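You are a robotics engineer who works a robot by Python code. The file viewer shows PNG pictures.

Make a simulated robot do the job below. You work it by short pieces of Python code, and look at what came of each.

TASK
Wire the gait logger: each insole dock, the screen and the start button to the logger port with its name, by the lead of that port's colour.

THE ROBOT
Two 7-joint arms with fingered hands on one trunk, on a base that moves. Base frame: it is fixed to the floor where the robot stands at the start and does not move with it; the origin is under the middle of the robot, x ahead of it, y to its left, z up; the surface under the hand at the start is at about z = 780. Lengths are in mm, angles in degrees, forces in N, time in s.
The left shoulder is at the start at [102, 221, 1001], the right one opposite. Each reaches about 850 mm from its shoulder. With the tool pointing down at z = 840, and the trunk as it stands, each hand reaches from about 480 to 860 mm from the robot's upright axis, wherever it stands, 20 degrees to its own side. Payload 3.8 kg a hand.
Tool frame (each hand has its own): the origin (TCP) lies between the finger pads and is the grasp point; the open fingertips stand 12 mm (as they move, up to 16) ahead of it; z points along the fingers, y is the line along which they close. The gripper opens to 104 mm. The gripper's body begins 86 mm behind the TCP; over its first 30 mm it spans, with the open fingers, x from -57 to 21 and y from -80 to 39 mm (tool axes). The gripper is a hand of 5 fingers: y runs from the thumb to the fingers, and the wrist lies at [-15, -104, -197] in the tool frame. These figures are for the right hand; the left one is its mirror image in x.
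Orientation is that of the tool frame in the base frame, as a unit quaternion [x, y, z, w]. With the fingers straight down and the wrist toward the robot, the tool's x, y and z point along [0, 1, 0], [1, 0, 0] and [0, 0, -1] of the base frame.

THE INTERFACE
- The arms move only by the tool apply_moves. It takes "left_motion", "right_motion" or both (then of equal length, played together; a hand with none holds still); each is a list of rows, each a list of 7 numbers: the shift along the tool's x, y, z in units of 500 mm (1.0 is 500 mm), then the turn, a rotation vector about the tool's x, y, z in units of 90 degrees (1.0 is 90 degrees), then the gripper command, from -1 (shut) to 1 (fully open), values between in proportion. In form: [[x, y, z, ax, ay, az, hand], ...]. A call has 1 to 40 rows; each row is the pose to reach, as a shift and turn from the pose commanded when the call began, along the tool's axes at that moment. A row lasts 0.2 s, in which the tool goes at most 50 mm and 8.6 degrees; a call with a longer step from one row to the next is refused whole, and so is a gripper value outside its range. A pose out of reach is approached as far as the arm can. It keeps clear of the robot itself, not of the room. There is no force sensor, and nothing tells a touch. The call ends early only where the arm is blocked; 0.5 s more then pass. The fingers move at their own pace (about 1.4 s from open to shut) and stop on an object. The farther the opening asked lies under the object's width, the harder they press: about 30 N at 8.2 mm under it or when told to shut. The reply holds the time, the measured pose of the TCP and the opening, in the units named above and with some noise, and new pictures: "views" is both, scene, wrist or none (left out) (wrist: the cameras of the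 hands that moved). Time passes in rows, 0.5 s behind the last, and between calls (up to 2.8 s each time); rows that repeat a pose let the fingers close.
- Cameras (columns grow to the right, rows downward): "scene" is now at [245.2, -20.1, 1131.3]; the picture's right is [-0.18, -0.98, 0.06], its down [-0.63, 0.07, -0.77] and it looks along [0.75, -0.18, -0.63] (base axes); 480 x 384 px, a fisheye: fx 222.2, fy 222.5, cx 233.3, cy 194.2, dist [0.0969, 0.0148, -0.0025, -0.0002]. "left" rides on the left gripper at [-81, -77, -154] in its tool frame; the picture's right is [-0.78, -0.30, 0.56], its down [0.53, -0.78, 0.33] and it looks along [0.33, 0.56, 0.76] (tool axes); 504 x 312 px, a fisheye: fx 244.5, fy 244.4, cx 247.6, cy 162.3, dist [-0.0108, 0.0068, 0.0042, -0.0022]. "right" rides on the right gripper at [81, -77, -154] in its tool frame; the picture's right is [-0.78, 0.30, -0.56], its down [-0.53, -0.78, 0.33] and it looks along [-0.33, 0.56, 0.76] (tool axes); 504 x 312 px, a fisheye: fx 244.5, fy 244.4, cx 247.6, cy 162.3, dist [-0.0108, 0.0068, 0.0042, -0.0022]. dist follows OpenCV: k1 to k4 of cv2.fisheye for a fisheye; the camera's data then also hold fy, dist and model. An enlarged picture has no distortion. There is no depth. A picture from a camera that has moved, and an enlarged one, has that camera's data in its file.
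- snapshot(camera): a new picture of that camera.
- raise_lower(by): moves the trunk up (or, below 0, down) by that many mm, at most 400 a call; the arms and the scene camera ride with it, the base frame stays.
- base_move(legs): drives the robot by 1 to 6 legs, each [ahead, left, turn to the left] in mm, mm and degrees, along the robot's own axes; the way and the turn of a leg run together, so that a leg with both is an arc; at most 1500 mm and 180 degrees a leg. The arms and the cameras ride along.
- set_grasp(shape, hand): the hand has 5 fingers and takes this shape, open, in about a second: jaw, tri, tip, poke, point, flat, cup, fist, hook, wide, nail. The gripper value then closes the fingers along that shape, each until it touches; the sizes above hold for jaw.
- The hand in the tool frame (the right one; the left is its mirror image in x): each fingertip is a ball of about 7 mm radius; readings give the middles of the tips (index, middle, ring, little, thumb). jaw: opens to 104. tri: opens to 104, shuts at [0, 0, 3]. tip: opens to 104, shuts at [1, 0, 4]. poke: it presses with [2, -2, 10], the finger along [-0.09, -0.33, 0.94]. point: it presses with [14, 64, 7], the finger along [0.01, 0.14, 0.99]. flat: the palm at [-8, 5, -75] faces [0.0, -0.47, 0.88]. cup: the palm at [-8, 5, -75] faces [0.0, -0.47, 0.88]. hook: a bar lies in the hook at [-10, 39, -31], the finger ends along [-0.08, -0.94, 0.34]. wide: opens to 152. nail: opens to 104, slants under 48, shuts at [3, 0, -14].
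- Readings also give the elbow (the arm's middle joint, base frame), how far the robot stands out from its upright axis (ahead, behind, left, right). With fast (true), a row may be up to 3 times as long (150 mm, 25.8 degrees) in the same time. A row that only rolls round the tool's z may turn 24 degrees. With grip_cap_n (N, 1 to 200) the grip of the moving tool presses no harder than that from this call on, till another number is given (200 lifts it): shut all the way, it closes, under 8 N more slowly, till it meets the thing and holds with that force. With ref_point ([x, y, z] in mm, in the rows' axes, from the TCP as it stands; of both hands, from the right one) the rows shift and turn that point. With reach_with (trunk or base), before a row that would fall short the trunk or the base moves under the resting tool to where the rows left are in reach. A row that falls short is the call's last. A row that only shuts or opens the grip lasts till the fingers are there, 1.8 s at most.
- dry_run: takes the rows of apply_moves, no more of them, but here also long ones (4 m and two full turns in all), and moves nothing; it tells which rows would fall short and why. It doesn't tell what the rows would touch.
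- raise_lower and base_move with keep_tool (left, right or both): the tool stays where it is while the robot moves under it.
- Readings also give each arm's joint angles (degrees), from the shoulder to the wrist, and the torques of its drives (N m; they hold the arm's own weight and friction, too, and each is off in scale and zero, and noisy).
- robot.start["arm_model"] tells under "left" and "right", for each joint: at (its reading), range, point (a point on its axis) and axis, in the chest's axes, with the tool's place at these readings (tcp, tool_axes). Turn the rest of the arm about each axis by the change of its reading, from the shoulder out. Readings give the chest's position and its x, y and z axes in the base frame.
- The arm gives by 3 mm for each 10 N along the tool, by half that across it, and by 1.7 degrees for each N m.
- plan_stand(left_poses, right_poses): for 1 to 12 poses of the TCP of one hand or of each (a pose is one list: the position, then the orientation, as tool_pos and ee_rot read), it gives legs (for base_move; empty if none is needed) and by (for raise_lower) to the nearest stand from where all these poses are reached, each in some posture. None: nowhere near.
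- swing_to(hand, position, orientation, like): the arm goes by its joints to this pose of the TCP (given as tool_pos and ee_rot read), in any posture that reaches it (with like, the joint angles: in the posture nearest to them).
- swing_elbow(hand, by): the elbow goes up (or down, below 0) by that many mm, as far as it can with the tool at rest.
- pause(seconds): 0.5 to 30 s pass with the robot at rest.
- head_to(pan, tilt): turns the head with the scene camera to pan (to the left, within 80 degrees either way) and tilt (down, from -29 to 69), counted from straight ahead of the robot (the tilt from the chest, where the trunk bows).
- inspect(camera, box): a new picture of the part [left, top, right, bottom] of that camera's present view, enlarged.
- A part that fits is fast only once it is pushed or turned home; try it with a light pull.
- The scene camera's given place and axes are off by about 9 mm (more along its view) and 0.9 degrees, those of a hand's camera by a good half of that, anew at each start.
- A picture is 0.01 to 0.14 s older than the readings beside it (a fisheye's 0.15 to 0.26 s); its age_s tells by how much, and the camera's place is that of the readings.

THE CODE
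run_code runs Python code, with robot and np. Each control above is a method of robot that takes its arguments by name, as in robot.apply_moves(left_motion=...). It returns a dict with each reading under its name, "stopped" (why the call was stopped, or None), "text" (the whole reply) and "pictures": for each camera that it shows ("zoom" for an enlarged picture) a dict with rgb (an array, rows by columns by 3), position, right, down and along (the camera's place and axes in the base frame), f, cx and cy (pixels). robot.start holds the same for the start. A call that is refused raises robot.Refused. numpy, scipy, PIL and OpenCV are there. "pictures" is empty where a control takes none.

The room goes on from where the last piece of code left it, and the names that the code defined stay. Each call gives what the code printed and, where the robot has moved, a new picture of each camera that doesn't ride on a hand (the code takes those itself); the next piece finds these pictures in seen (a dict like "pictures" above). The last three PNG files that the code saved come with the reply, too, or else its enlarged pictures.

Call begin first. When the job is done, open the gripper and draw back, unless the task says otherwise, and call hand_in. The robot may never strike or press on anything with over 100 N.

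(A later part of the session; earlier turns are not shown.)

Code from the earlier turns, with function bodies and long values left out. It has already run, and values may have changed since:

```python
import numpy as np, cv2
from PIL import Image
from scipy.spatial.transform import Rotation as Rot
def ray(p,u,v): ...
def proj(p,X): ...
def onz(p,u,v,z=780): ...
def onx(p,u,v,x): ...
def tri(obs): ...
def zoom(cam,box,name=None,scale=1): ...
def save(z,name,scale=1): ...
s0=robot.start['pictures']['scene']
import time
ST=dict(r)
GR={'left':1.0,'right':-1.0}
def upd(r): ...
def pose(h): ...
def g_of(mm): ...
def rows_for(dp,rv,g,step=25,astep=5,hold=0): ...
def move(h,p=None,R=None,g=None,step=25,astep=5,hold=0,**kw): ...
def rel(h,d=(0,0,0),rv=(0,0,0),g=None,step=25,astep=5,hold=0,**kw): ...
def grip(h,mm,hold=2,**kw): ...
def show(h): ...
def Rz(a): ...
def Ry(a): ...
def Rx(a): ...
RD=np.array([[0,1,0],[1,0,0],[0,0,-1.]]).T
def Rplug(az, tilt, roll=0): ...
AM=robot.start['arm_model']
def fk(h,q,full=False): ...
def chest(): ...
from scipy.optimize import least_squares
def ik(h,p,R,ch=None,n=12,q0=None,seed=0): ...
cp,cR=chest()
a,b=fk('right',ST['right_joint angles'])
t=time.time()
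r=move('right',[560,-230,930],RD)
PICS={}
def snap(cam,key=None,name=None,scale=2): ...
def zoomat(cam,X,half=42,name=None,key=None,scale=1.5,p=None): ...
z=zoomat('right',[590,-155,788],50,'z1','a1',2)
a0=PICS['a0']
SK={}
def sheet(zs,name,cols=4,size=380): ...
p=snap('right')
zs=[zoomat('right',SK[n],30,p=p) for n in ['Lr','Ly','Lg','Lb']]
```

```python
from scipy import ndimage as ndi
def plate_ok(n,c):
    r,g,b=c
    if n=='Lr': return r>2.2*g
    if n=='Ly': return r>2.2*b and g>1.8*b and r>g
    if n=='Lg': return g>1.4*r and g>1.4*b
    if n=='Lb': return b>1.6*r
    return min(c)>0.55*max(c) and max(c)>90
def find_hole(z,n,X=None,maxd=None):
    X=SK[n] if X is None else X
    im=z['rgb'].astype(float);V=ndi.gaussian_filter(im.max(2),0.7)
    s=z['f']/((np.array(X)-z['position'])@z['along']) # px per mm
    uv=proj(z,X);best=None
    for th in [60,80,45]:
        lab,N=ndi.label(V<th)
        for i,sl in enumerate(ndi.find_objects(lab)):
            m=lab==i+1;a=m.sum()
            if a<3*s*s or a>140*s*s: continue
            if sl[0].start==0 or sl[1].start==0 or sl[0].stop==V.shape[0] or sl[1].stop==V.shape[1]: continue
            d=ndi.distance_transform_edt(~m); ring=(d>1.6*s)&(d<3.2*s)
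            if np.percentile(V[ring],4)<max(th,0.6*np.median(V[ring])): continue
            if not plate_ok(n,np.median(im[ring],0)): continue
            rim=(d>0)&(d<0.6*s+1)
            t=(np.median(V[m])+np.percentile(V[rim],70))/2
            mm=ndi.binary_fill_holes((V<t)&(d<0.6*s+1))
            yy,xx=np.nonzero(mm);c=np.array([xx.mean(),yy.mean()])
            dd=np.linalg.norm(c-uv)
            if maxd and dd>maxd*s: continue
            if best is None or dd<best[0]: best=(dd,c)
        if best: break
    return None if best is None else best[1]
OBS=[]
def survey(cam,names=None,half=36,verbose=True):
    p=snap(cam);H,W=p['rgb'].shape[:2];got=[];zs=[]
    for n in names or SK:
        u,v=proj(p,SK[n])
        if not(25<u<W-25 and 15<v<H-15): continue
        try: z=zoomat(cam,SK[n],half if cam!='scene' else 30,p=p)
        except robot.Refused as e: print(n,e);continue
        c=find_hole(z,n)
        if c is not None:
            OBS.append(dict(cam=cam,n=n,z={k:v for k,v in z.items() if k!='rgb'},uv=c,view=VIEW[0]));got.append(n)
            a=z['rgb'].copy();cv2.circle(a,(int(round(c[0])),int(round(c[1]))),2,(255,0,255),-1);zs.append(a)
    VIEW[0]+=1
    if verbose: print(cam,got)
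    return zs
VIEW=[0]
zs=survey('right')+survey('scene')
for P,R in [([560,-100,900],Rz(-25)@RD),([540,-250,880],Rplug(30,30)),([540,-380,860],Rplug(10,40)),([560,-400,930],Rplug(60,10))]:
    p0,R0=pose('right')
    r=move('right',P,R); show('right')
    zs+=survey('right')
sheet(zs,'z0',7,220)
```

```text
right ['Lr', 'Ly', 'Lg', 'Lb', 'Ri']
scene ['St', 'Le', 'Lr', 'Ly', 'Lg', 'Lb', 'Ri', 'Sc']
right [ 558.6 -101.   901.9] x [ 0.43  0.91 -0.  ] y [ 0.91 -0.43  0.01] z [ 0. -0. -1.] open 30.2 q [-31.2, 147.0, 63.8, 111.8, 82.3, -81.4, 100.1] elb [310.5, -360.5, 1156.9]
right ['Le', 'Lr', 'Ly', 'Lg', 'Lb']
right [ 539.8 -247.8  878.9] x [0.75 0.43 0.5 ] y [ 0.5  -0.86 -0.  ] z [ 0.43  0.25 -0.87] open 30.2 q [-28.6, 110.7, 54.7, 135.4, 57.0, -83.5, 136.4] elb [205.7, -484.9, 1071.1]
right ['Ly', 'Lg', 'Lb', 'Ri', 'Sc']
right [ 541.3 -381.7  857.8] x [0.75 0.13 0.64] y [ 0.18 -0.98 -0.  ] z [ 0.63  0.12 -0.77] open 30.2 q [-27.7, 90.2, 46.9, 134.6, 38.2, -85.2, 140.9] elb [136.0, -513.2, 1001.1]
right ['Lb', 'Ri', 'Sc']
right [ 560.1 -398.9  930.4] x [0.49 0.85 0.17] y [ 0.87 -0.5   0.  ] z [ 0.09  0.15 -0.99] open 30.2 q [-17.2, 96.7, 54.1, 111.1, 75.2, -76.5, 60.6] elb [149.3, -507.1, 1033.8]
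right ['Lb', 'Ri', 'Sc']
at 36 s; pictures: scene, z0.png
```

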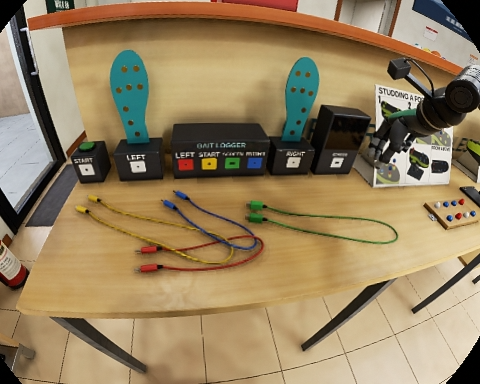

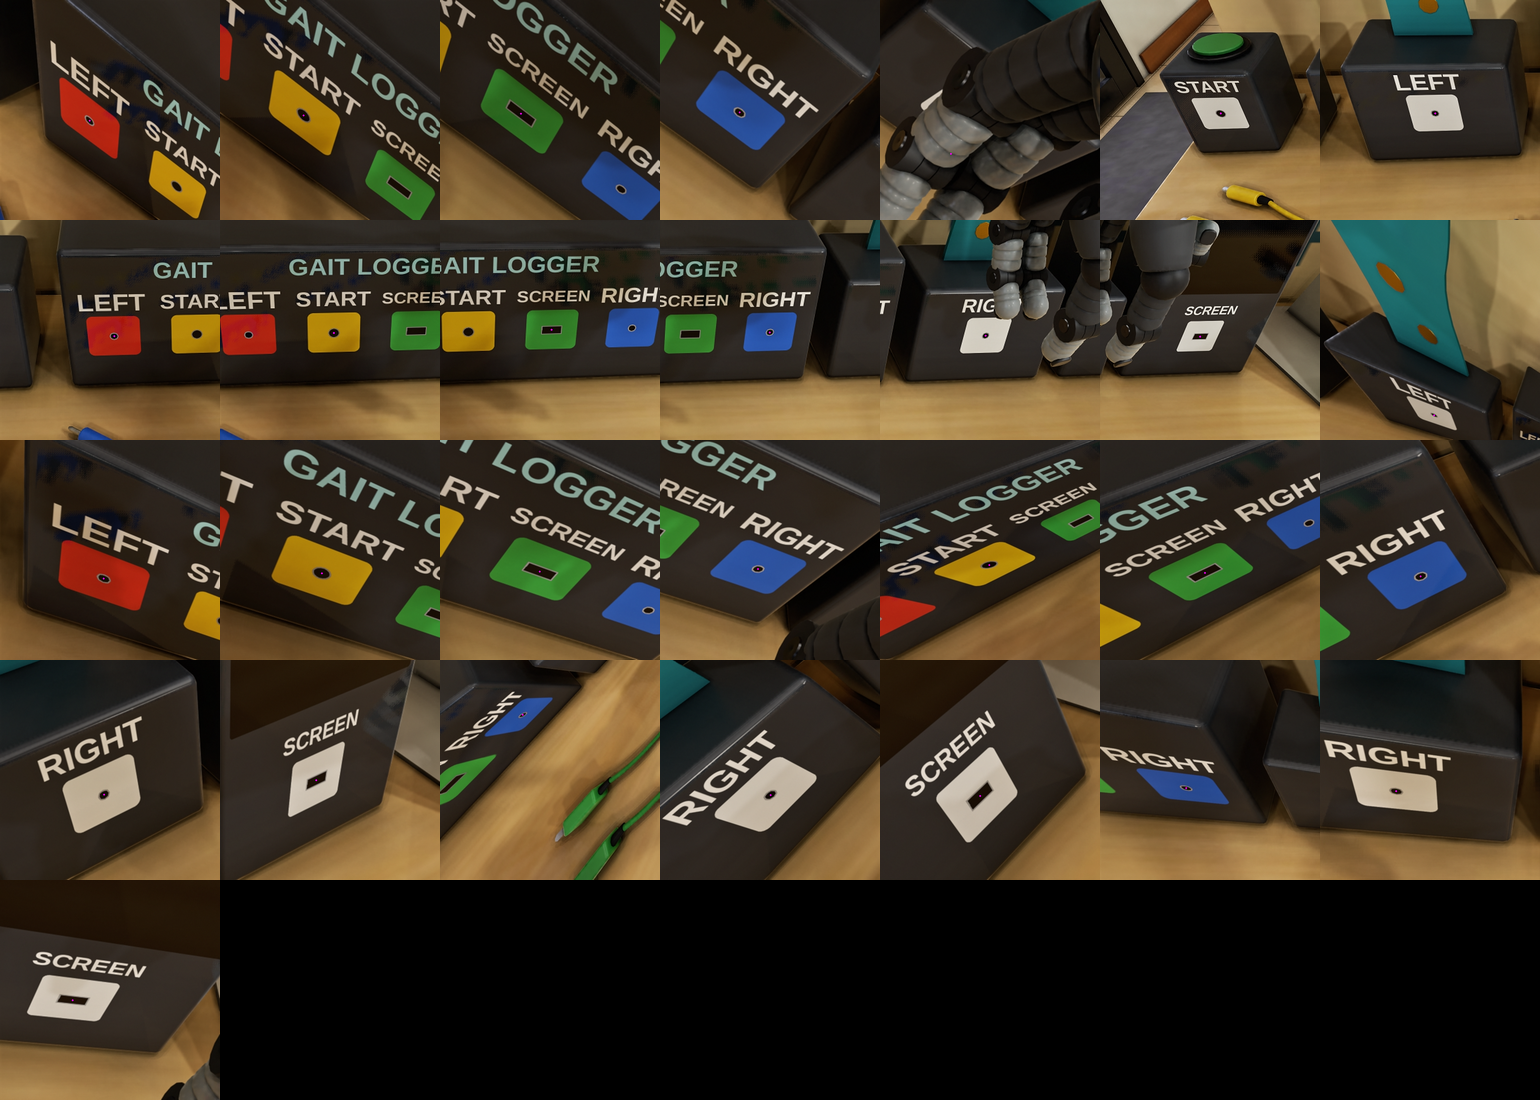

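```python
del OBS[4]
def mir(R): return np.diag([1.,-1,1])@R@np.diag([-1.,1,1])
zs=survey('scene')
for P,R in [([560,200,920],RD),([560,60,900],mir(Rz(-25)@RD)),([550,200,880],mir(Rplug(30,30))),([550,330,870],mir(Rplug(15,40))),([560,330,930],mir(Rplug(60,10))),([560,250,930],mir(Rplug(110,-10)))]:
    r=move('left',P,R); show('left')
    zs+=survey('left')
sheet(zs,'z0',7,220)
```

```text
scene ['St', 'Le', 'Lr', 'Ly', 'Lg', 'Lb', 'Ri', 'Sc']
left [559.7 199.6 920.3] x [-0.  1. -0.] y [ 1. -0. -0.] z [-0. -0. -1.] open 103.7 q [105.8, 60.4, -66.2, 117.7, 67.9, -88.2, 53.6] elb [270.8, 461.1, 1002.4]
left ['Le', 'Lr', 'Ly']
left [560.7  60.7 899.6] x [-0.43  0.9   0.  ] y [0.9  0.43 0.  ] z [ 0.  0. -1.] open 103.7 q [114.1, 29.5, -79.8, 107.4, 60.5, -107.3, 94.7] elb [371.2, 339.1, 1034.4]
left ['St', 'Le', 'Lr', 'Ly', 'Lg', 'Lb']
left [551.5 200.  878.3] x [-0.75  0.43 -0.5 ] y [ 0.5   0.86 -0.  ] z [ 0.43 -0.26 -0.86] open 103.7 q [107.3, 61.7, -79.9, 132.3, 48.5, -99.6, 133.8] elb [266.8, 465.1, 997.6]
left ['St', 'Le', 'Lr']
left [550.4 330.7 872.7] x [-0.74  0.2  -0.64] y [0.26 0.97 0.  ] z [ 0.62 -0.16 -0.77] open 103.7 q [104.9, 83.1, -82.1, 135.7, 40.1, -89.8, 140.0] elb [166.8, 506.8, 998.2]
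left ['St', 'Le']
left [559.1 328.2 929.6] x [-0.49  0.85 -0.18] y [0.87 0.5  0.  ] z [ 0.09 -0.15 -0.98] open 103.7 q [113.0, 78.0, -73.6, 117.1, 68.7, -85.6, 70.3] elb [189.7, 498.9, 1015.9]
left ['St', 'Le']
left [560.3 251.7 928.8] x [0.34 0.93 0.17] y [ 0.94 -0.34  0.  ] z [ 0.06  0.16 -0.99] open 103.7 q [118.1, 69.8, -77.4, 116.5, 77.6, -77.9, 24.4] elb [228.1, 486.1, 1021.1]
left ['St', 'Le']
at 49 s; pictures: scene, z0.png
```

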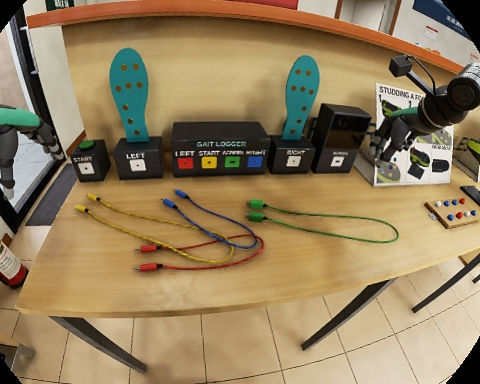

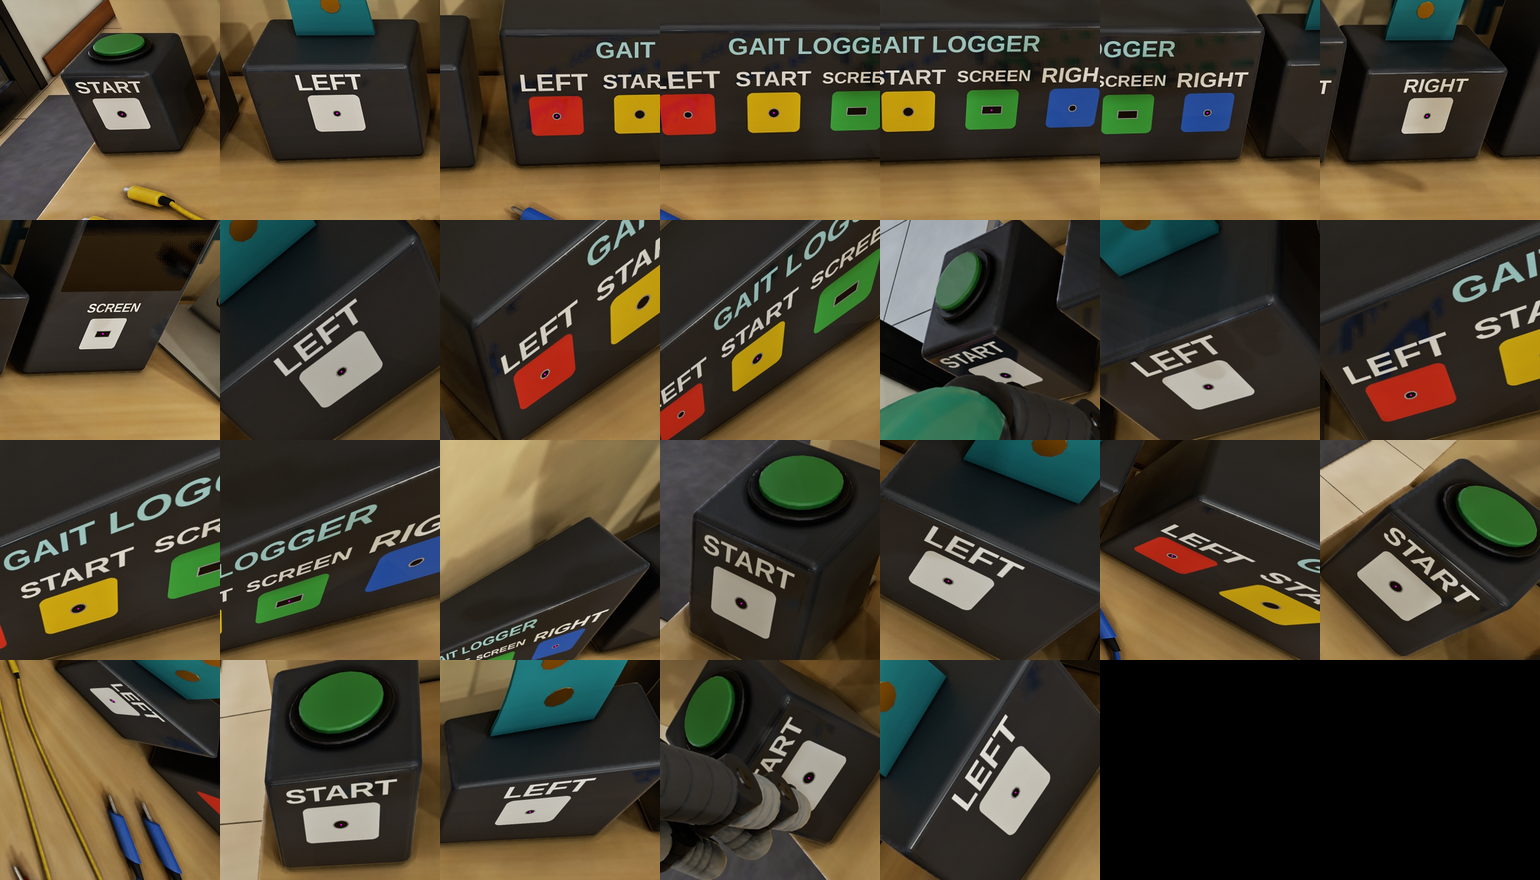

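```python
CAL={c:np.zeros(6) for c in ['scene','left','right']}
def corr(z,c=None):
    c=CAL[z['cam']] if c is None else c
    A=np.array([z['right'],z['down'],z['along']]).T
    U,_,Vt=np.linalg.svd(A);A=U@Vt
    B=A@Rot.from_rotvec(np.radians(c[3:])).as_matrix()
    q=dict(z);q['position']=np.array(z['position'])+A@c[:3];q['right'],q['down'],q['along']=B.T
    q['raw']=z
    return q
def ba(OBS):
    names=list(SK);cams=list(CAL)
    def un(x): return {c:x[6*i:6*i+6] for i,c in enumerate(cams)},{n:x[18+3*i:21+3*i] for i,n in enumerate(names)}
    def res(x,pri=True):
        C,S=un(x);r=[]
        for o in OBS:
            q=corr(o['z'],C[o['cam']]);oo,d=ray(q,*o['uv']);D=S[o['n']]-oo
            e=D-(D@d)*d; r+=list(e/0.4)
        if pri:
            for c in cams:
                s=1 if c=='scene' else .55
                r+=list(C[c][:3]/(6*s))+list(C[c][3:]/(0.6*s))
        return np.array(r)
    x0=np.r_[np.concatenate([CAL[c] for c in cams]),np.concatenate([SK[n] for n in names])]
    o=least_squares(res,x0,loss='soft_l1');C,S=un(o.x)
    e=np.linalg.norm(res(o.x,False).reshape(-1,3),axis=1)*0.4
    sd=np.sqrt(np.diag(np.linalg.inv(o.jac.T@o.jac)))
    return C,S,e,un(sd)
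C,S,e,sd=ba(OBS)
for c in C: print(c,C[c],sd[0][c])
for n in S: print(n,S[n],sd[1][n])
print([(o['cam'][0],o['view'],o['n'],round(x,2)) for o,x in zip(OBS,e.tolist())])
for o in OBS[:8]: print(o['z']['position'],o['z']['along'],o['z'].get('tp'))
```

```text
scene [-2.15  2.14  5.28 -0.36 -0.05 -0.59] [1.94 4.79 1.18 0.49 0.17 0.11]
left [ -1.17  -7.5  -15.3   -0.69  -0.05   0.15] [1.09 1.54 1.06 0.21 0.2  0.16]
right [ 0.    0.68  5.21 -0.51  0.42  0.26] [1.02 1.38 1.17 0.2  0.2  0.13]
St [716.41 246.35 831.12] [0.99 0.46 1.21]
Le [715.08 112.96 830.23] [0.77 0.51 0.9 ]
Lr [717.77  -3.63 826.5 ] [0.7  0.5  0.83]
Ly [715.54 -61.81 826.89] [0.71 0.49 0.83]
Lg [ 713.41 -119.81  827.49] [0.9  0.53 0.98]
Lb [ 711.97 -177.75  827.65] [0.64 0.55 0.87]
Ri [ 709.67 -285.11  827.52] [0.77 0.54 1.07]
Sc [ 706.78 -425.01  827.35] [1.09 0.85 1.45]
[('r', 0, 'Lr', 0.62), ('r', 0, 'Ly', 0.08), ('r', 0, 'Lg', 0.7), ('r', 0, 'Lb', 1.09), ('s', 1, 'St', 0.42), ('s', 1, 'Le', 0.26), ('s', 1, 'Lr', 0.24), ('s', 1, 'Ly', 0.25), ('s', 1, 'Lg', 0.17), ('s', 1, 'Lb', 0.24), ('s', 1, 'Ri', 0.35), ('s', 1, 'Sc', 0.28), ('r', 2, 'Le', 3.07), ('r', 2, 'Lr', 0.21), ('r', 2, 'Ly', 0.18), ('r', 2, 'Lg', 0.44), ('r', 2, 'Lb', 0.45), ('r', 3, 'Ly', 0.36), ('r', 3, 'Lg', 0.4), ('r', 3, 'Lb', 0.7), ('r', 3, 'Ri', 0.49), ('r', 3, 'Sc', 0.48), ('r', 4, 'Lb', 0.6), ('r', 4, 'Ri', 0.21), ('r', 4, 'Sc', 0.23), ('r', 5, 'Lb', 0.3), ('r', 5, 'Ri', 0.14), ('r', 5, 'Sc', 0.22), ('s', 6, 'St', 0.3), ('s', 6, 'Le', 0.32), ('s', 6, 'Lr', 0.07), ('s', 6, 'Ly', 0.15), ('s', 6, 'Lg', 0.2), ('s', 6, 'Lb', 0.37), ('s', 6, 'Ri', 0.15), ('s', 6, 'Sc', 0.34), ('l', 7, 'Le', 2.41), ('l', 7, 'Lr', 0.36), ('l', 7, 'Ly', 0.98), ('l', 8, 'St', 0.48), ('l', 8, 'Le', 0.6), ('l', 8, 'Lr', 1.94), ('l', 8, 'Ly', 1.16), ('l', 8, 'Lg',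 0.78), ('l', 8, 'Lb', 0.3), ('l', 9, 'St', 4.47), ('l', 9, 'Le', 4.88), ('l', 9, 'Lr', 3.81), ('l', 10, 'St', 0.96), ('l', 10, 'Le', 0.34), ('l', 11, 'St', 0.36), ('l', 11, 'Le', 1.21), ('l', 12, 'St', 1.19), ('l', 12, 'Le', 1.32)]
[ 484.4 -148.6 1084.7] [ 0.55 -0.34 -0.76] [ 561.7 -230.5  929.9]
[ 484.4 -148.6 1084.7] [ 0.55 -0.34 -0.76] [ 561.7 -230.5  929.9]
[ 484.4 -148.6 1084.7] [ 0.55 -0.34 -0.76] [ 561.7 -230.5  929.9]
[ 484.4 -148.6 1084.7] [ 0.55 -0.34 -0.76] [ 561.7 -230.5  929.9]
[ 244.   -20.1 1133.5] [ 0.75 -0.18 -0.63] None
[ 244.   -20.1 1133.5] [ 0.75 -0.18 -0.63] None
[ 244.   -20.1 1133.5] [ 0.75 -0.18 -0.63] None
[ 244.   -20.1 1133.5] [ 0.75 -0.18 -0.63] None
at 49 s; pictures: none, as the robot has not moved
```

```python
def wait(s=0.5): return upd(robot.pause(seconds=s))
move('left',[550,200,880],mir(Rplug(30,30)))
for i in range(6):
    z=zoomat('left',S['Le'],30);c=find_hole(z,'Le',S['Le'])
    o,d=ray(z,*c)
    print(ST['clock'],z['age_s'],ST['left_tool_pos'],ST['left_ee_rot'],z['position'],onx(z,*c,715),c,z['cx'],z['cy'],ST['chest position'],ST['robot x, y, heading'])
    wait()
```

```text
53.3 0.202 [550.8, 199.3, 880.3] [0.248, 0.933, -0.067, 0.251] [ 505.2  136.2 1055.2] [715.   117.05 821.14] [181.94 265.41] -718.3 240.2 [64.6, 0.9, 1013.7] [-0.5, 1.8, -0.1]
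53.8 0.214 [549.2, 199.1, 879.5] [0.249, 0.933, -0.068, 0.25] [ 506.7  135.3 1054.6] [715.   115.04 820.49] [195.26 270.95] -715.3 237.0 [64.6, 1.0, 1013.7] [-0.5, 1.8, -0.1]
54.3 0.193 [549.2, 199.2, 879.5] [0.249, 0.933, -0.068, 0.25] [ 506.7  135.4 1054.6] [715.   115.29 820.66] [187.06 269.48] -718.3 236.7 [64.6, 1.0, 1013.7] [-0.5, 1.8, -0.1]
54.8 0.205 [549.2, 199.3, 879.5] [0.249, 0.933, -0.068, 0.25] [ 506.7  135.5 1054.6] [715.   115.39 820.68] [187.26 269.69] -718.3 236.7 [64.6, 1.0, 1013.7] [-0.5, 1.8, -0.1]
55.3 0.217 [549.2, 199.3, 879.5] [0.249, 0.933, -0.068, 0.25] [ 506.7  135.4 1054.6] [715.   115.27 820.66] [187.15 269.55] -718.3 236.7 [64.6, 1.0, 1013.7] [-0.5, 1.8, -0.1]
55.8 0.196 [549.2, 199.2, 879.5] [0.249, 0.933, -0.068, 0.25] [ 506.7  135.4 1054.6] [715.  115.3 820.7] [186.97 269.47] -718.3 236.7 [64.6, 1.0, 1013.7] [-0.5, 1.8, -0.1]
at 56 s; pictures: scene, 135_zoom.png, 138_zoom.png, 141_zoom.png
```

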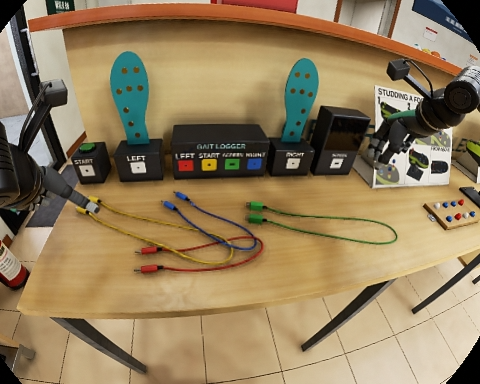

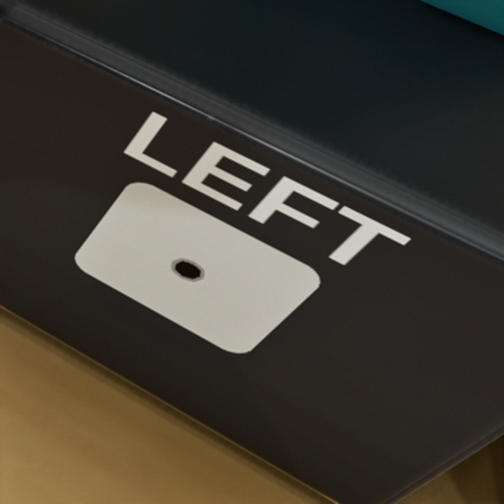

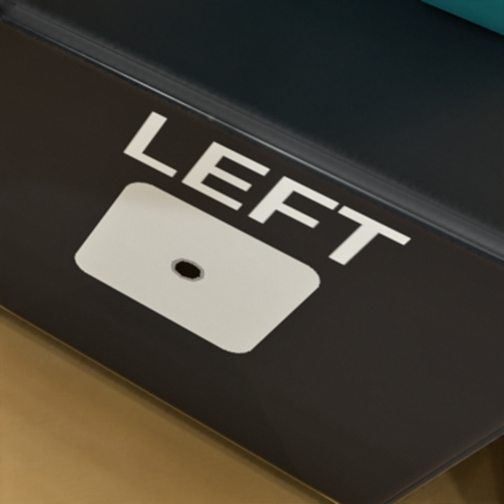

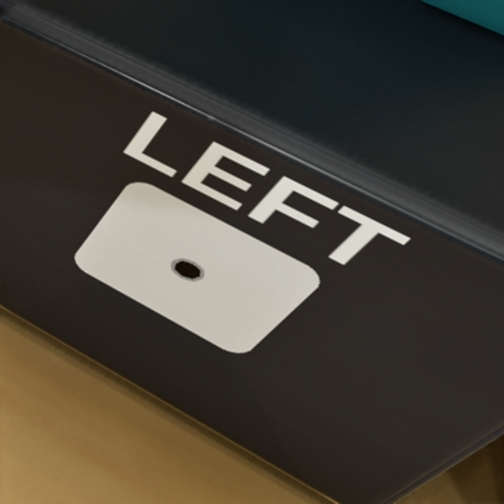

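```python
for n in S: SK[n]=S[n]
OBS=[]
def mv(h,p=None,R=None,g=None,w=1.0,**kw):
    r=move(h,p,R,g,**kw)
    if w: wait(w)
    return r
zs=survey('left')
for P,R in [([560,200,920],RD),([560,60,900],mir(Rz(-25)@RD)),([580,0,880],mir(Rplug(110,10))),([570,100,880],mir(Rplug(50,10,20))),([550,330,870],mir(Rplug(15,40))),([560,330,930],mir(Rplug(60,10))),([560,250,930],mir(Rplug(110,-10)))]:
    r=mv('left',P,R); show('left')
    zs+=survey('left')
mv('left',[500,380,1000],RD)
zs+=survey('right')
for P,R in [([540,-380,860],Rplug(10,40)),([540,-250,880],Rplug(30,30)),([570,-150,880],Rplug(50,10,20)),([560,-100,900],Rz(-25)@RD),([580,0,880],Rplug(100,10)),([580,-300,880],Rplug(110,0)),([560,-400,930],Rplug(60,10))]:
    r=mv('right',P,R); show('right')
    zs+=survey('right')
zs+=survey('scene')
C,S,e,sd=ba(OBS)
for c in C: print(c,C[c],sd[0][c])
for n in S: print(n,S[n],sd[1][n])
print([(o['cam'][0],o['view'],o['n'],round(x,2)) for o,x in zip(OBS,e.tolist())])
sheet(zs,'z0',10,150)
```

```text
left ['St', 'Le', 'Lr']
left [560.3 200.3 920.9] x [-0.  1.  0.] y [1. 0. 0.] z [-0.  0. -1.] open 103.7 q [115.5, 61.7, -76.0, 117.6, 71.1, -85.1, 55.1] elb [264.7, 466.1, 1023.3]
left ['Le', 'Lr', 'Ly']
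left [560.2  60.8 900.5] x [-0.42  0.91 -0.  ] y [0.91 0.42 0.  ] z [ 0. -0. -1.] open 103.7 q [118.1, 30.0, -83.7, 107.4, 63.6, -104.2, 96.0] elb [365.8, 340.5, 1047.4]
left ['Le', 'Lr', 'Ly', 'Lg', 'Lb']
left [581.3   0.7 880.7] x [ 0.34  0.93 -0.17] y [ 0.94 -0.34 -0.  ] z [-0.06 -0.16 -0.99] open 103.7 q [108.7, 36.1, -78.1, 104.7, 70.2, -70.6, 53.9] elb [353.1, 369.6, 1007.3]
left ['Ly', 'Lg', 'Lb', 'Ri']
left [567.9  98.  879. ] x [-0.68  0.72 -0.16] y [ 0.72  0.6  -0.35] z [-0.15 -0.35 -0.92] open 103.7 q [111.8, 40.0, -78.1, 102.7, 76.6, -98.6, 104.8] elb [340.7, 385.6, 1018.5]
left ['St', 'Le', 'Lr', 'Ly', 'Lg']
left [550.  329.2 872.8] x [-0.74  0.19 -0.64] y [ 0.26  0.97 -0.  ] z [ 0.62 -0.17 -0.76] open 103.7 q [100.7, 83.0, -79.4, 135.7, 38.9, -89.3, 140.7] elb [163.7, 507.7, 998.9]
left ['St', 'Le']
left [559.6 330.7 928.5] x [-0.49  0.85 -0.17] y [ 0.87  0.5  -0.  ] z [ 0.08 -0.15 -0.99] open 103.7 q [110.7, 77.9, -71.5, 116.9, 68.4, -86.0, 69.9] elb [189.0, 501.0, 1013.9]
left ['St', 'Le']
left [560.3 249.2 929.8] x [0.34 0.93 0.17] y [ 0.94 -0.34  0.  ] z [ 0.06  0.16 -0.99] open 103.7 q [117.1, 69.5, -76.9, 116.5, 77.2, -78.0, 24.7] elb [227.0, 483.0, 1023.8]
left ['Le']
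right ['Lb', 'Ri', 'Sc']
right [ 537.8 -382.5  857.5] x [0.75 0.14 0.64] y [ 0.17 -0.99  0.01] z [ 0.63  0.1  -0.77] open 30.2 q [-30.8, 90.1, 50.0, 135.0, 37.8, -86.1, 141.0] elb [132.4, -513.1, 1002.4]
right ['Lb', 'Ri', 'Sc']
right [ 541.2 -247.5  882.2] x [0.75 0.43 0.5 ] y [ 0.5  -0.87 -0.01] z [ 0.43  0.26 -0.87] open 30.2 q [-27.4, 111.2, 53.8, 134.9, 57.9, -83.3, 136.5] elb [206.1, -482.3, 1075.7]
right ['Ly', 'Lg', 'Lb', 'Ri', 'Sc']
right [ 570.8 -151.8  879.7] x [0.68 0.72 0.16] y [ 0.72 -0.6  -0.34] z [-0.14  0.35 -0.93] open 30.2 q [-35.7, 134.5, 63.4, 105.0, 94.9, -77.2, 100.4] elb [294.9, -412.7, 1117.1]
right ['Lr', 'Ly', 'Lg', 'Lb', 'Ri', 'Sc']
right [ 558.6 -100.   898.5] x [ 0.43  0.91 -0.  ] y [ 0.91 -0.43 -0.01] z [-0.01  0.   -1.  ] open 30.2 q [-35.7, 145.5, 68.8, 111.3, 80.1, -84.9, 99.0] elb [320.2, -364.1, 1137.3]
right ['Le', 'Lr', 'Ly', 'Lg', 'Lb']
right [581.9   0.6 882.4] x [-0.17  0.97  0.18] y [0.98 0.17 0.  ] z [-0.03  0.17 -0.98] open 30.2 q [-46.0, 146.2, 74.1, 106.4, 78.0, -58.3, 72.7] elb [340.9, -363.6, 1106.6]
right ['St', 'Le']
right [ 579.2 -299.9  879.6] x [-0.35  0.94 -0.  ] y [ 0.94  0.35 -0.  ] z [ 0. -0. -1.] open 30.2 q [-41.6, 104.6, 69.1, 108.2, 90.8, -58.9, 13.5] elb [197.3, -496.0, 1042.0]
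right ['Lg', 'Lb', 'Ri']
right [ 560.4 -399.3  928.7] x [0.49 0.85 0.17] y [ 0.87 -0.5  -0.  ] z [ 0.08  0.15 -0.99] open 30.2 q [-31.6, 95.9, 68.4, 111.1, 73.7, -77.4, 60.3] elb [154.3, -508.7, 1030.2]
right ['Lb', 'Ri', 'Sc']
scene ['St', 'Le', 'Lr', 'Ly', 'Lg', 'Lb', 'Ri', 'Sc']
scene [-1.6   3.24  8.22 -0.33  0.07 -0.47] [1.54 5.05 0.93 0.52 0.14 0.1 ]
left [  0.47  -5.92 -10.65   0.01   0.16   0.3 ] [0.79 0.84 0.69 0.13 0.15 0.08]
right [ 3.69 -0.01 10.   -0.55 -0.08  0.38] [0.66 0.95 0.63 0.15 0.12 0.09]
St [723.64 246.49 825.33] [0.68 0.47 0.8 ]
Le [720.6  111.86 825.2 ] [0.54 0.3  0.65]
Lr [717.94  -6.08 824.99] [0.61 0.33 0.66]
Ly [716.25 -63.88 825.11] [0.59 0.34 0.66]
Lg [ 714.38 -121.79  825.52] [0.5  0.33 0.61]
Lb [ 713.56 -179.89  825.05] [0.49 0.36 0.64]
Ri [ 711.64 -288.06  824.2 ] [0.56 0.36 0.76]
Sc [ 708.87 -428.37  823.62] [0.72 0.59 0.96]
[('l', 13, 'St', 1.0), ('l', 13, 'Le', 0.81), ('l', 13, 'Lr', 0.75), ('l', 14, 'Le', 0.29), ('l', 14, 'Lr', 0.38), ('l', 14, 'Ly', 0.42), ('l', 15, 'Le', 0.37), ('l', 15, 'Lr', 0.09), ('l', 15, 'Ly', 0.41), ('l', 15, 'Lg', 0.66), ('l', 15, 'Lb', 0.33), ('l', 16, 'Ly', 0.23), ('l', 16, 'Lg', 0.29), ('l', 16, 'Lb', 0.46), ('l', 16, 'Ri', 1.13), ('l', 17, 'St', 0.36), ('l', 17, 'Le', 0.5), ('l', 17, 'Lr', 0.52), ('l', 17, 'Ly', 0.41), ('l', 17, 'Lg', 0.72), ('l', 18, 'St', 0.35), ('l', 18, 'Le', 0.32), ('l', 19, 'St', 1.01), ('l', 19, 'Le', 0.7), ('l', 20, 'Le', 0.96), ('r', 21, 'Lb', 0.65), ('r', 21, 'Ri', 0.47), ('r', 21, 'Sc', 0.01), ('r', 22, 'Lb', 1.17), ('r', 22, 'Ri', 0.93), ('r', 22, 'Sc', 0.88), ('r', 23, 'Ly', 0.29), ('r', 23, 'Lg', 0.16), ('r', 23, 'Lb', 0.42), ('r', 23, 'Ri', 0.4), ('r', 23, 'Sc', 0.15), ('r', 24, 'Lr', 0.76), ('r', 24, 'Ly', 0.92), ('r', 24, 'Lg', 1.02), ('r', 24, 'Lb', 0.75), ('r', 24, 'Ri',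 0.5), ('r', 24, 'Sc', 0.11), ('r', 25, 'Le', 1.49), ('r', 25, 'Lr', 1.31), ('r', 25, 'Ly', 1.13), ('r', 25, 'Lg', 0.59), ('r', 25, 'Lb', 0.76), ('r', 26, 'St', 0.3), ('r', 26, 'Le', 0.34), ('r', 27, 'Lg', 0.32), ('r', 27, 'Lb', 1.04), ('r', 27, 'Ri', 21.12), ('r', 28, 'Lb', 0.5), ('r', 28, 'Ri', 0.67), ('r', 28, 'Sc', 0.69), ('s', 29, 'St', 0.26), ('s', 29, 'Le', 0.15), ('s', 29, 'Lr', 0.09), ('s', 29, 'Ly', 0.08), ('s', 29, 'Lg', 0.24), ('s', 29, 'Lb', 0.25), ('s', 29, 'Ri', 0.04), ('s', 29, 'Sc', 0.26)]
at 109 s; pictures: scene, z0.png
```

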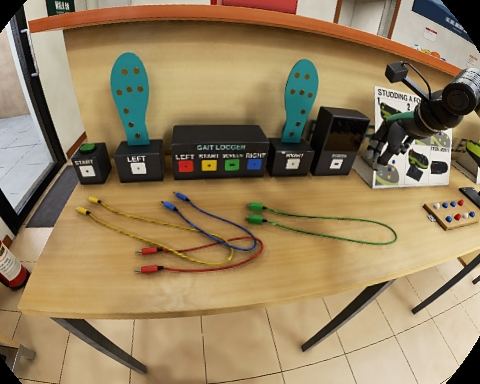

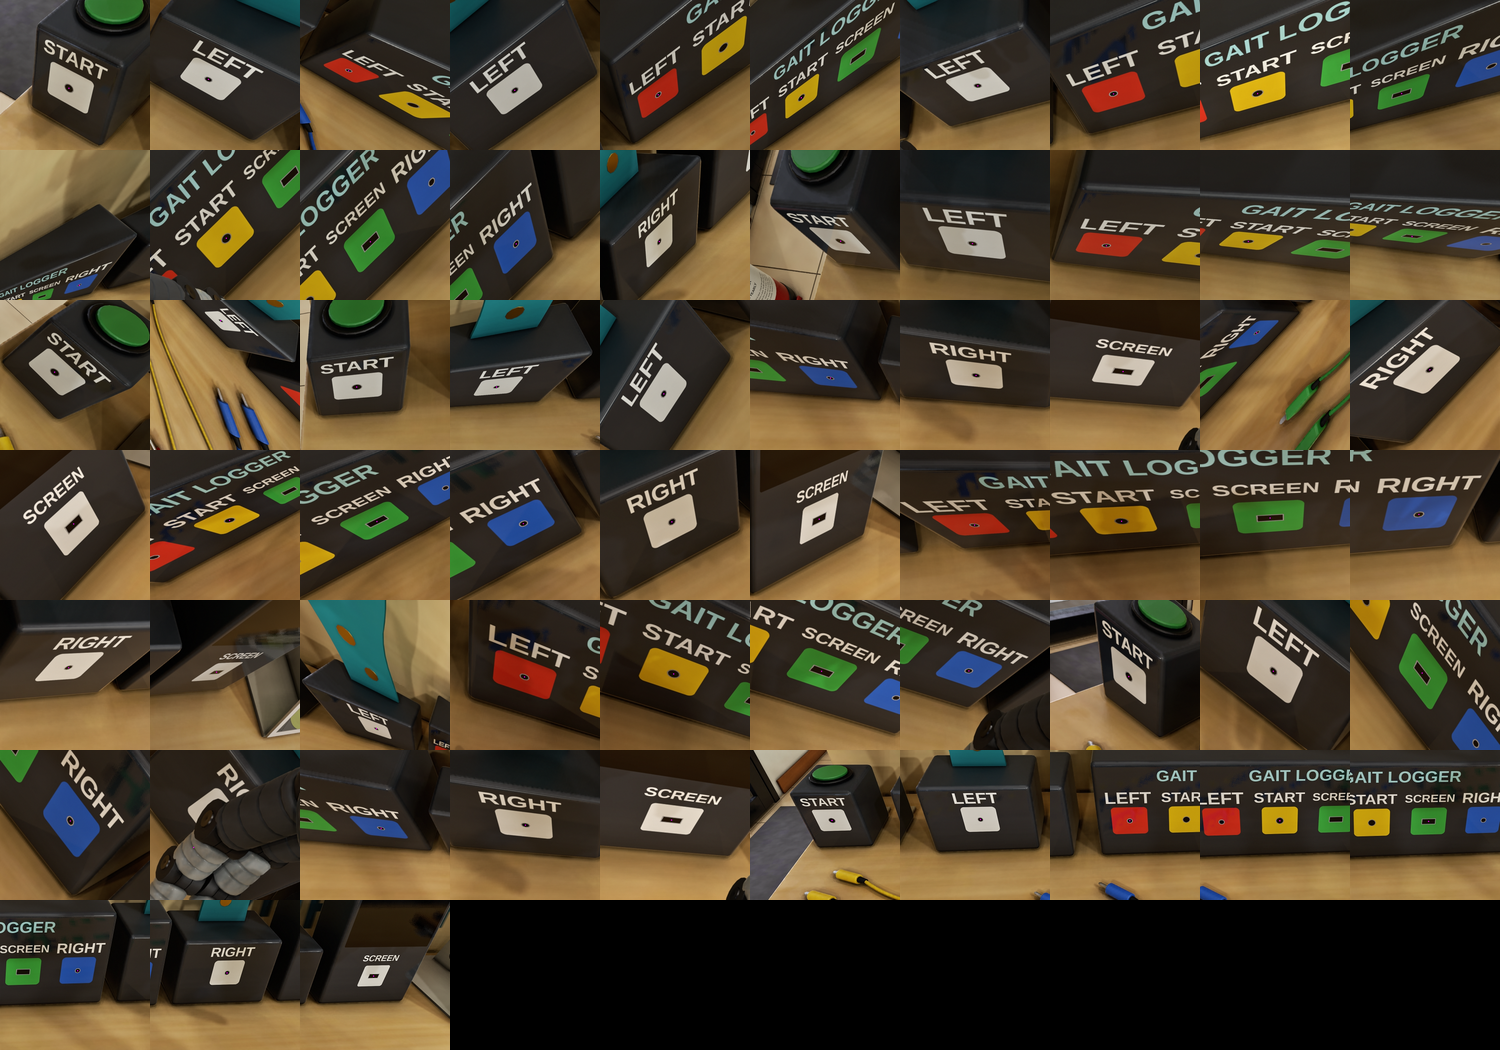

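```python
OBS=[o for o,x in zip(OBS,e) if x<5]
def ba2(OBS,usef=True):
    names=list(SK);cams=list(CAL);views=sorted({o['view'] for o in OBS})
    def un(x): return {c:x[6*i:6*i+6] for i,c in enumerate(cams)},{n:x[18+3*i:21+3*i] for i,n in enumerate(names)},dict(zip(cams,x[42:45])),{v:x[45+3*i:48+3*i] for i,v in enumerate(views)}
    def res(x,pri=True):
        C,S,F,Vv=un(x);r=[]
        for o in OBS:
            q=corr(o['z'],C[o['cam']]);q['f']=q['f']*(1+F[o['cam']]/100);oo,d=ray(q,*o['uv']);D=S[o['n']]-oo-Vv[o['view']]
            e=D-(D@d)*d; r+=list(e/0.2)
        if pri:
            for c in cams:
                s=1 if c=='scene' else .55
                r+=list(C[c][:3]/(np.array([5,5,10])*s))+list(C[c][3:]/(0.6*s))+[F[c]/(1 if usef else .001)]
            for v in views: r+=list(Vv[v]/0.6)
        return np.array(r)
    x0=np.r_[np.concatenate([CAL[c] for c in cams]),np.concatenate([SK[n] for n in names]),np.zeros(3+3*len(views))]
    o=least_squares(res,x0,loss='soft_l1')
    e=np.linalg.norm(res(o.x,False).reshape(-1,3),axis=1)*0.2
    return un(o.x),e,o.cost
for uf in [True,False]:
    (C,S,F,Vv),e,cost=ba2(OBS,uf)
    print(uf,cost,np.sqrt((e**2).mean()),e.max());print(C,F);print(S);print(Vv)
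```

```text
True 23.01181118328813 0.08943276416872968 0.25155767087819997
{'scene': array([-3.26,  3.01,  6.83, -0.34,  0.22, -0.52]), 'left': array([ -0.2 ,  -6.38, -10.26,  -0.02,   0.29,   0.35]), 'right': array([ 2.57,  1.07,  9.03, -0.43,  0.08,  0.47])} {'scene': np.float64(0.15970609595532614), 'left': np.float64(0.16667125488847065), 'right': np.float64(0.10246339325797463)}
{'St': array([723.95, 246.94, 825.01]), 'Le': array([720.65, 112.1 , 825.03]), 'Lr': array([717.88,  -5.73, 824.87]), 'Ly': array([716.47, -63.63, 824.98]), 'Lg': array([ 715.04, -121.66,  824.98]), 'Lb': array([ 713.58, -179.58,  825.04]), 'Ri': array([ 710.87, -287.49,  825.15]), 'Sc': array([ 707.14, -427.09,  825.49])}
{13: array([-0.47,  0.09, -0.74]), 14: array([-0.25, -0.13,  0.11]), 15: array([ 0.16,  0.31, -0.47]), 16: array([ 0.18,  0.64, -0.  ]), 17: array([-0.14,  0.17,  1.2 ]), 18: array([0.2 , 0.33, 0.26]), 19: array([ 0.58, -0.43,  0.15]), 20: array([-0.42, -0.47, -0.34]), 21: array([-0.2 ,  0.21, -0.21]), 22: array([0.55, 0.21, 0.66]), 23: array([ 0.04, -0.61,  0.13]), 24: array([-0.39, -0.57, -0.47]), 25: array([0.62, 0.92, 0.61]), 26: array([-0.11,  0.04, -0.08]), 27: array([ 0.23, -0.75,  0.07]), 28: array([-0.38, -0.08, -0.28]), 29: array([-0.  ,  0.04, -0.04])}
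False 23.096764500639 0.09004200328407311 0.24473370059612015
{'scene': array([-3.19,  3.  ,  7.71, -0.35,  0.21, -0.52]), 'left': array([-0.33, -6.43, -9.8 , -0.03,  0.31,  0.35]), 'right': array([ 2.62,  1.03,  9.25, -0.44,  0.07,  0.47])} {'scene': np.float64(1.8697873534109486e-07), 'left': np.float64(6.182390388235485e-07), 'right': np.float64(3.6212332008460455e-07)}
{'St': array([723.91, 246.91, 825.02]), 'Le': array([720.63, 112.1 , 825.03]), 'Lr': array([717.87,  -5.72, 824.86]), 'Ly': array([716.46, -63.61, 824.96]), 'Lg': array([ 715.03, -121.63,  824.97]), 'Lb': array([ 713.57, -179.55,  825.03]), 'Ri': array([ 710.85, -287.46,  825.16]), 'Sc': array([ 707.11, -427.05,  825.51])}
{13: array([-0.47,  0.11, -0.74]), 14: array([-0.25, -0.12,  0.1 ]), 15: array([ 0.12,  0.28, -0.42]), 16: array([ 0.22,  0.64, -0.03]), 17: array([-0.14,  0.14,  1.23]), 18: array([0.19, 0.34, 0.27]), 19: array([ 0.57, -0.43,  0.15]), 20: array([-0.42, -0.47, -0.33]), 21: array([-0.2 ,  0.21, -0.21]), 22: array([0.52, 0.21, 0.68]), 23: array([ 0.04, -0.62,  0.12]), 24: array([-0.39, -0.54, -0.46]), 25: array([0.6 , 0.94, 0.62]), 26: array([-0.09,  0.03, -0.1 ]), 27: array([ 0.23, -0.73,  0.07]), 28: array([-0.37, -0.07, -0.28]), 29: array([ 0.  ,  0.04, -0.05])}
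at 109 s; pictures: none, as the robot has not moved
```

```python
for c in C: CAL[c]=C[c]
for n in S: SK[n]=S[n]
SK0={n:v.copy() for n,v in SK.items()}
AZ=-1.42
def topview(p,name,xr=(380,760),yr=(-520,320),z=783,s=1.6):
    q=corr(p)
    xs=np.arange(xr[1],xr[0],-1/s);ys=np.arange(yr[1],yr[0],-1/s)
    X,Y=np.meshgrid(xs,ys,indexing='ij');D=np.stack([X,Y,0*X+z],-1)-q['position']
    c=np.stack([D@q['right'],D@q['down'],D@q['along']],-1)
    if q.get('model')=='fisheye':
        k=q['dist'];r=np.hypot(c[...,0],c[...,1]);t=np.arctan2(r,c[...,2]);td=t*(1+k[0]*t**2+k[1]*t**4+k[2]*t**6+k[3]*t**8);x=c[...,0]/r*td;y=c[...,1]/r*td
    else: x=c[...,0]/c[...,2];y=c[...,1]/c[...,2]
    im=cv2.remap(p['rgb'],(q['cx']+q['f']*x).astype('f4'),(q['cy']+q.get('fy',q['f'])*y).astype('f4'),cv2.INTER_CUBIC)
    st=50 if s<3 else (20 if s<6 else 10)
    for gx in range(int(np.ceil(xr[0]/st))*st,int(xr[1])+1,st):
        v=int((xr[1]-gx)*s);cv2.putText(im,str(gx),(2,v+4),0,0.45,(255,255,255),1)
        for gy in range(int(np.ceil(yr[0]/st))*st,int(yr[1])+1,st):
            cv2.drawMarker(im,(int((yr[1]-gy)*s),v),(255,255,255),cv2.MARKER_CROSS,5,1)
    for gy in range(int(np.ceil(yr[0]/st))*st,int(yr[1])+1,st): cv2.putText(im,str(gy),(int((yr[1]-gy)*s)-14,im.shape[0]-4),0,0.45,(255,255,255),1)
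    if name: Image.fromarray(im).save(name+'.png')
    return im
z=zoomat('scene',[520,-80,783],42,'z0',scale=2)
z=zoomat('scene',[560,-80,783],185); topview(z,'z1')
z=zoomat('scene',[640,130,783],70,'z2',scale=2)
```

```text
at 109 s; pictures: z0.png, z1.png, z2.png
```

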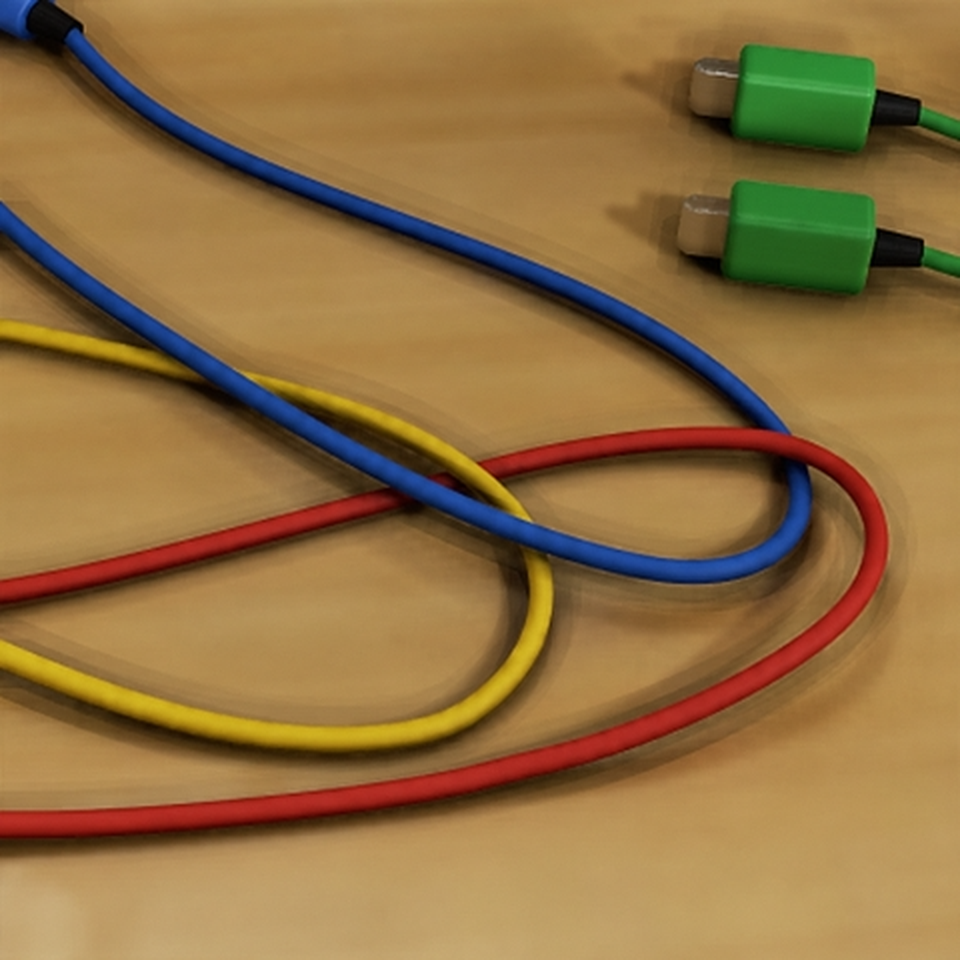

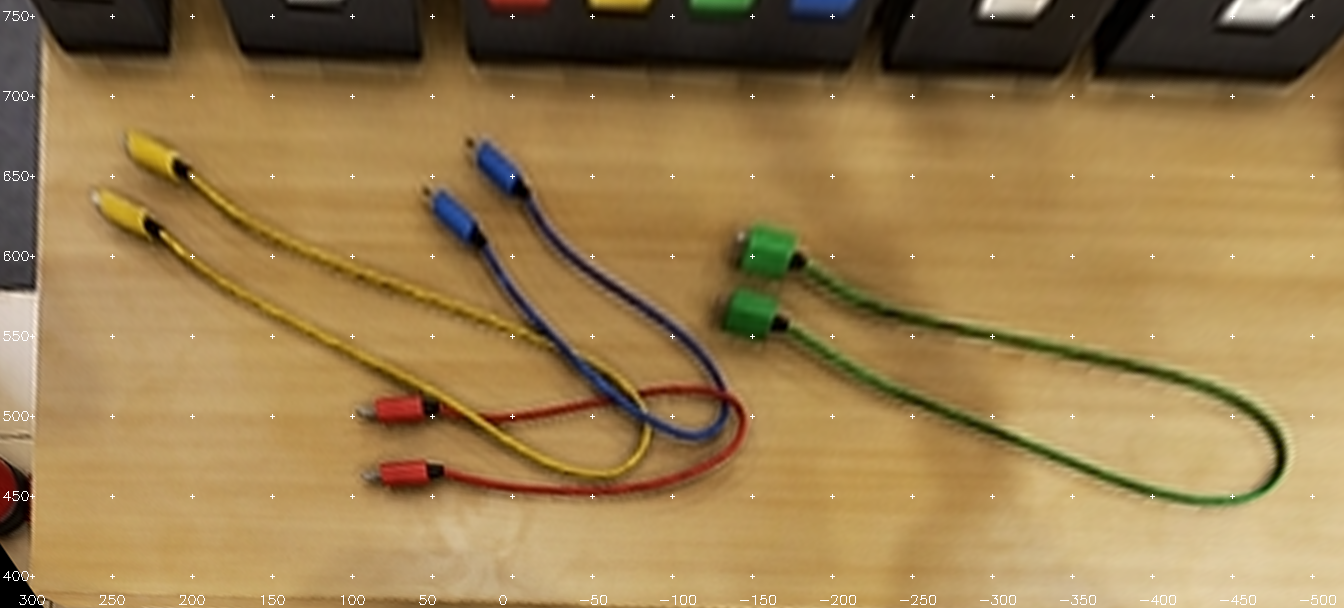

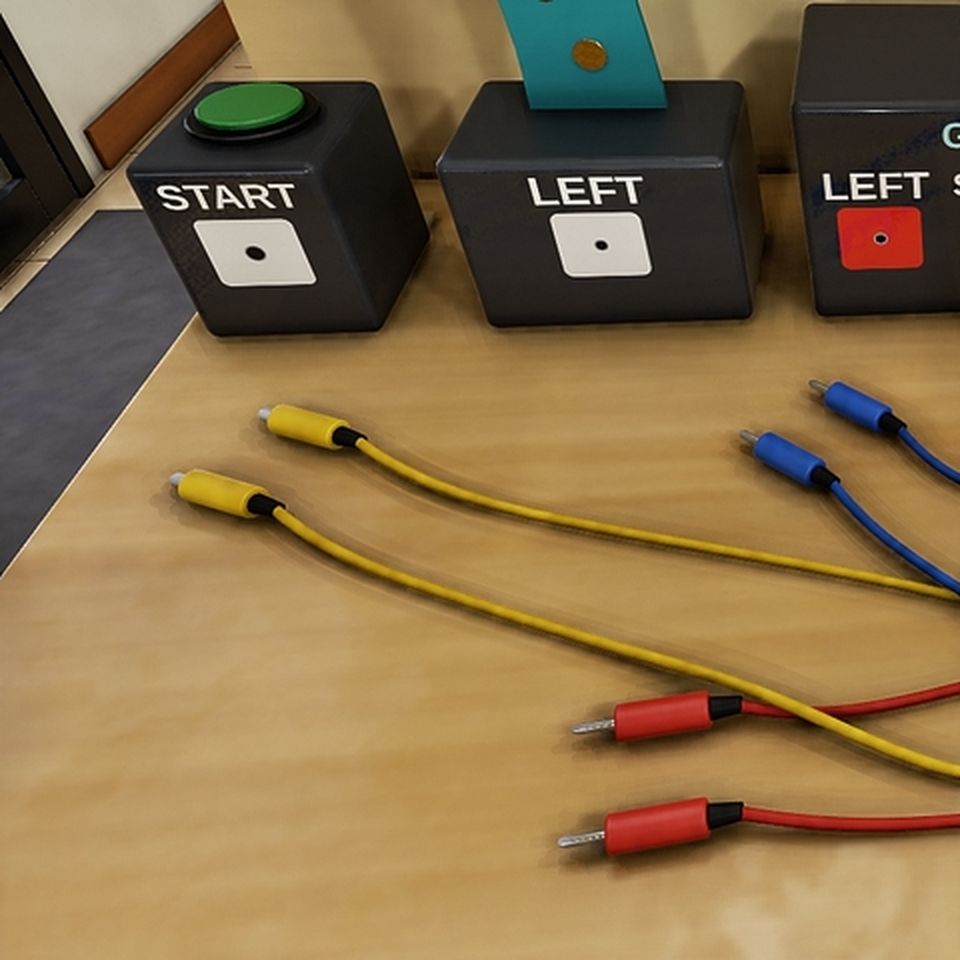

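```python
mv('right',[560,-200,950],RD,g=g_of(14)); show('right')
mv('left',[560,110,900],mir(Rplug(100,55)),g=g_of(104)); show('left')
def toolgrid(z,h,name,plane='x',rng=((-80,80),(-110,20)),s=6,off=0):
    q=corr(z);p,R=pose(h)
    a=np.arange(rng[0][0],rng[0][1],1/s);b=np.arange(rng[1][0],rng[1][1],1/s)
    A,B=np.meshgrid(a,b)
    P=np.stack([0*A+off,A,B],-1) if plane=='x' else np.stack([A,0*A+off,B],-1)
    D=P@R.T+p-q['position'];c=np.stack([D@q['right'],D@q['down'],D@q['along']],-1)
    im=cv2.remap(z['rgb'],(q['cx']+q['f']*c[...,0]/c[...,2]).astype('f4'),(q['cy']+q['f']*c[...,1]/c[...,2]).astype('f4'),cv2.INTER_CUBIC)
    im=np.clip(255*(im/255.)**0.7,0,255).astype('u1')
    for ga in range(rng[0][0],rng[0][1],10):
        cv2.putText(im,str(ga),(int((ga-rng[0][0])*s)-8,12),0,0.4,(255,255,0),1)
        for gb in range(rng[1][0],rng[1][1],10):
            cv2.drawMarker(im,(int((ga-rng[0][0])*s),int((gb-rng[1][0])*s)),(255,0,0),cv2.MARKER_CROSS,5,1)
    for gb in range(rng[1][0],rng[1][1],10): cv2.putText(im,str(gb),(0,int((gb-rng[1][0])*s)+4),0,0.4,(255,255,0),1)
    Image.fromarray(im).save(name+'.png')
p=snap('left',None,'z0')
z=zoomat('left',[560,-200,990],75);toolgrid(z,'right','z1',off=5)
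z=zoomat('scene',[560,-200,990],65);toolgrid(z,'right','z2',plane='y')
print(ST['right_fingertips'])
```

```text
right [ 560.5 -201.9  952.5] x [0. 1. 0.] y [ 1. -0.  0.] z [ 0.  0. -1.] open 12.5 q [-37.6, 119.2, 77.5, 115.2, 81.5, -76.7, 55.8] elb [246.3, -460.0, 1089.3]
left [561.2 110.6 900. ] x [ 0.1   0.56 -0.82] y [ 0.99 -0.17 -0.  ] z [-0.14 -0.81 -0.57] open 103.7 q [98.8, 71.5, -78.7, 112.8, 114.7, -34.0, 36.6] elb [218.6, 489.6, 985.4]
[[8.0, 15.5, 4.1], [-9.2, 13.6, 3.8], [-25.8, -6.4, -54.6], [-35.8, -8.3, -62.3], [-0.1, -14.6, 3.2]]
at 116 s; pictures: scene, z0.png, z1.png, z2.png
```

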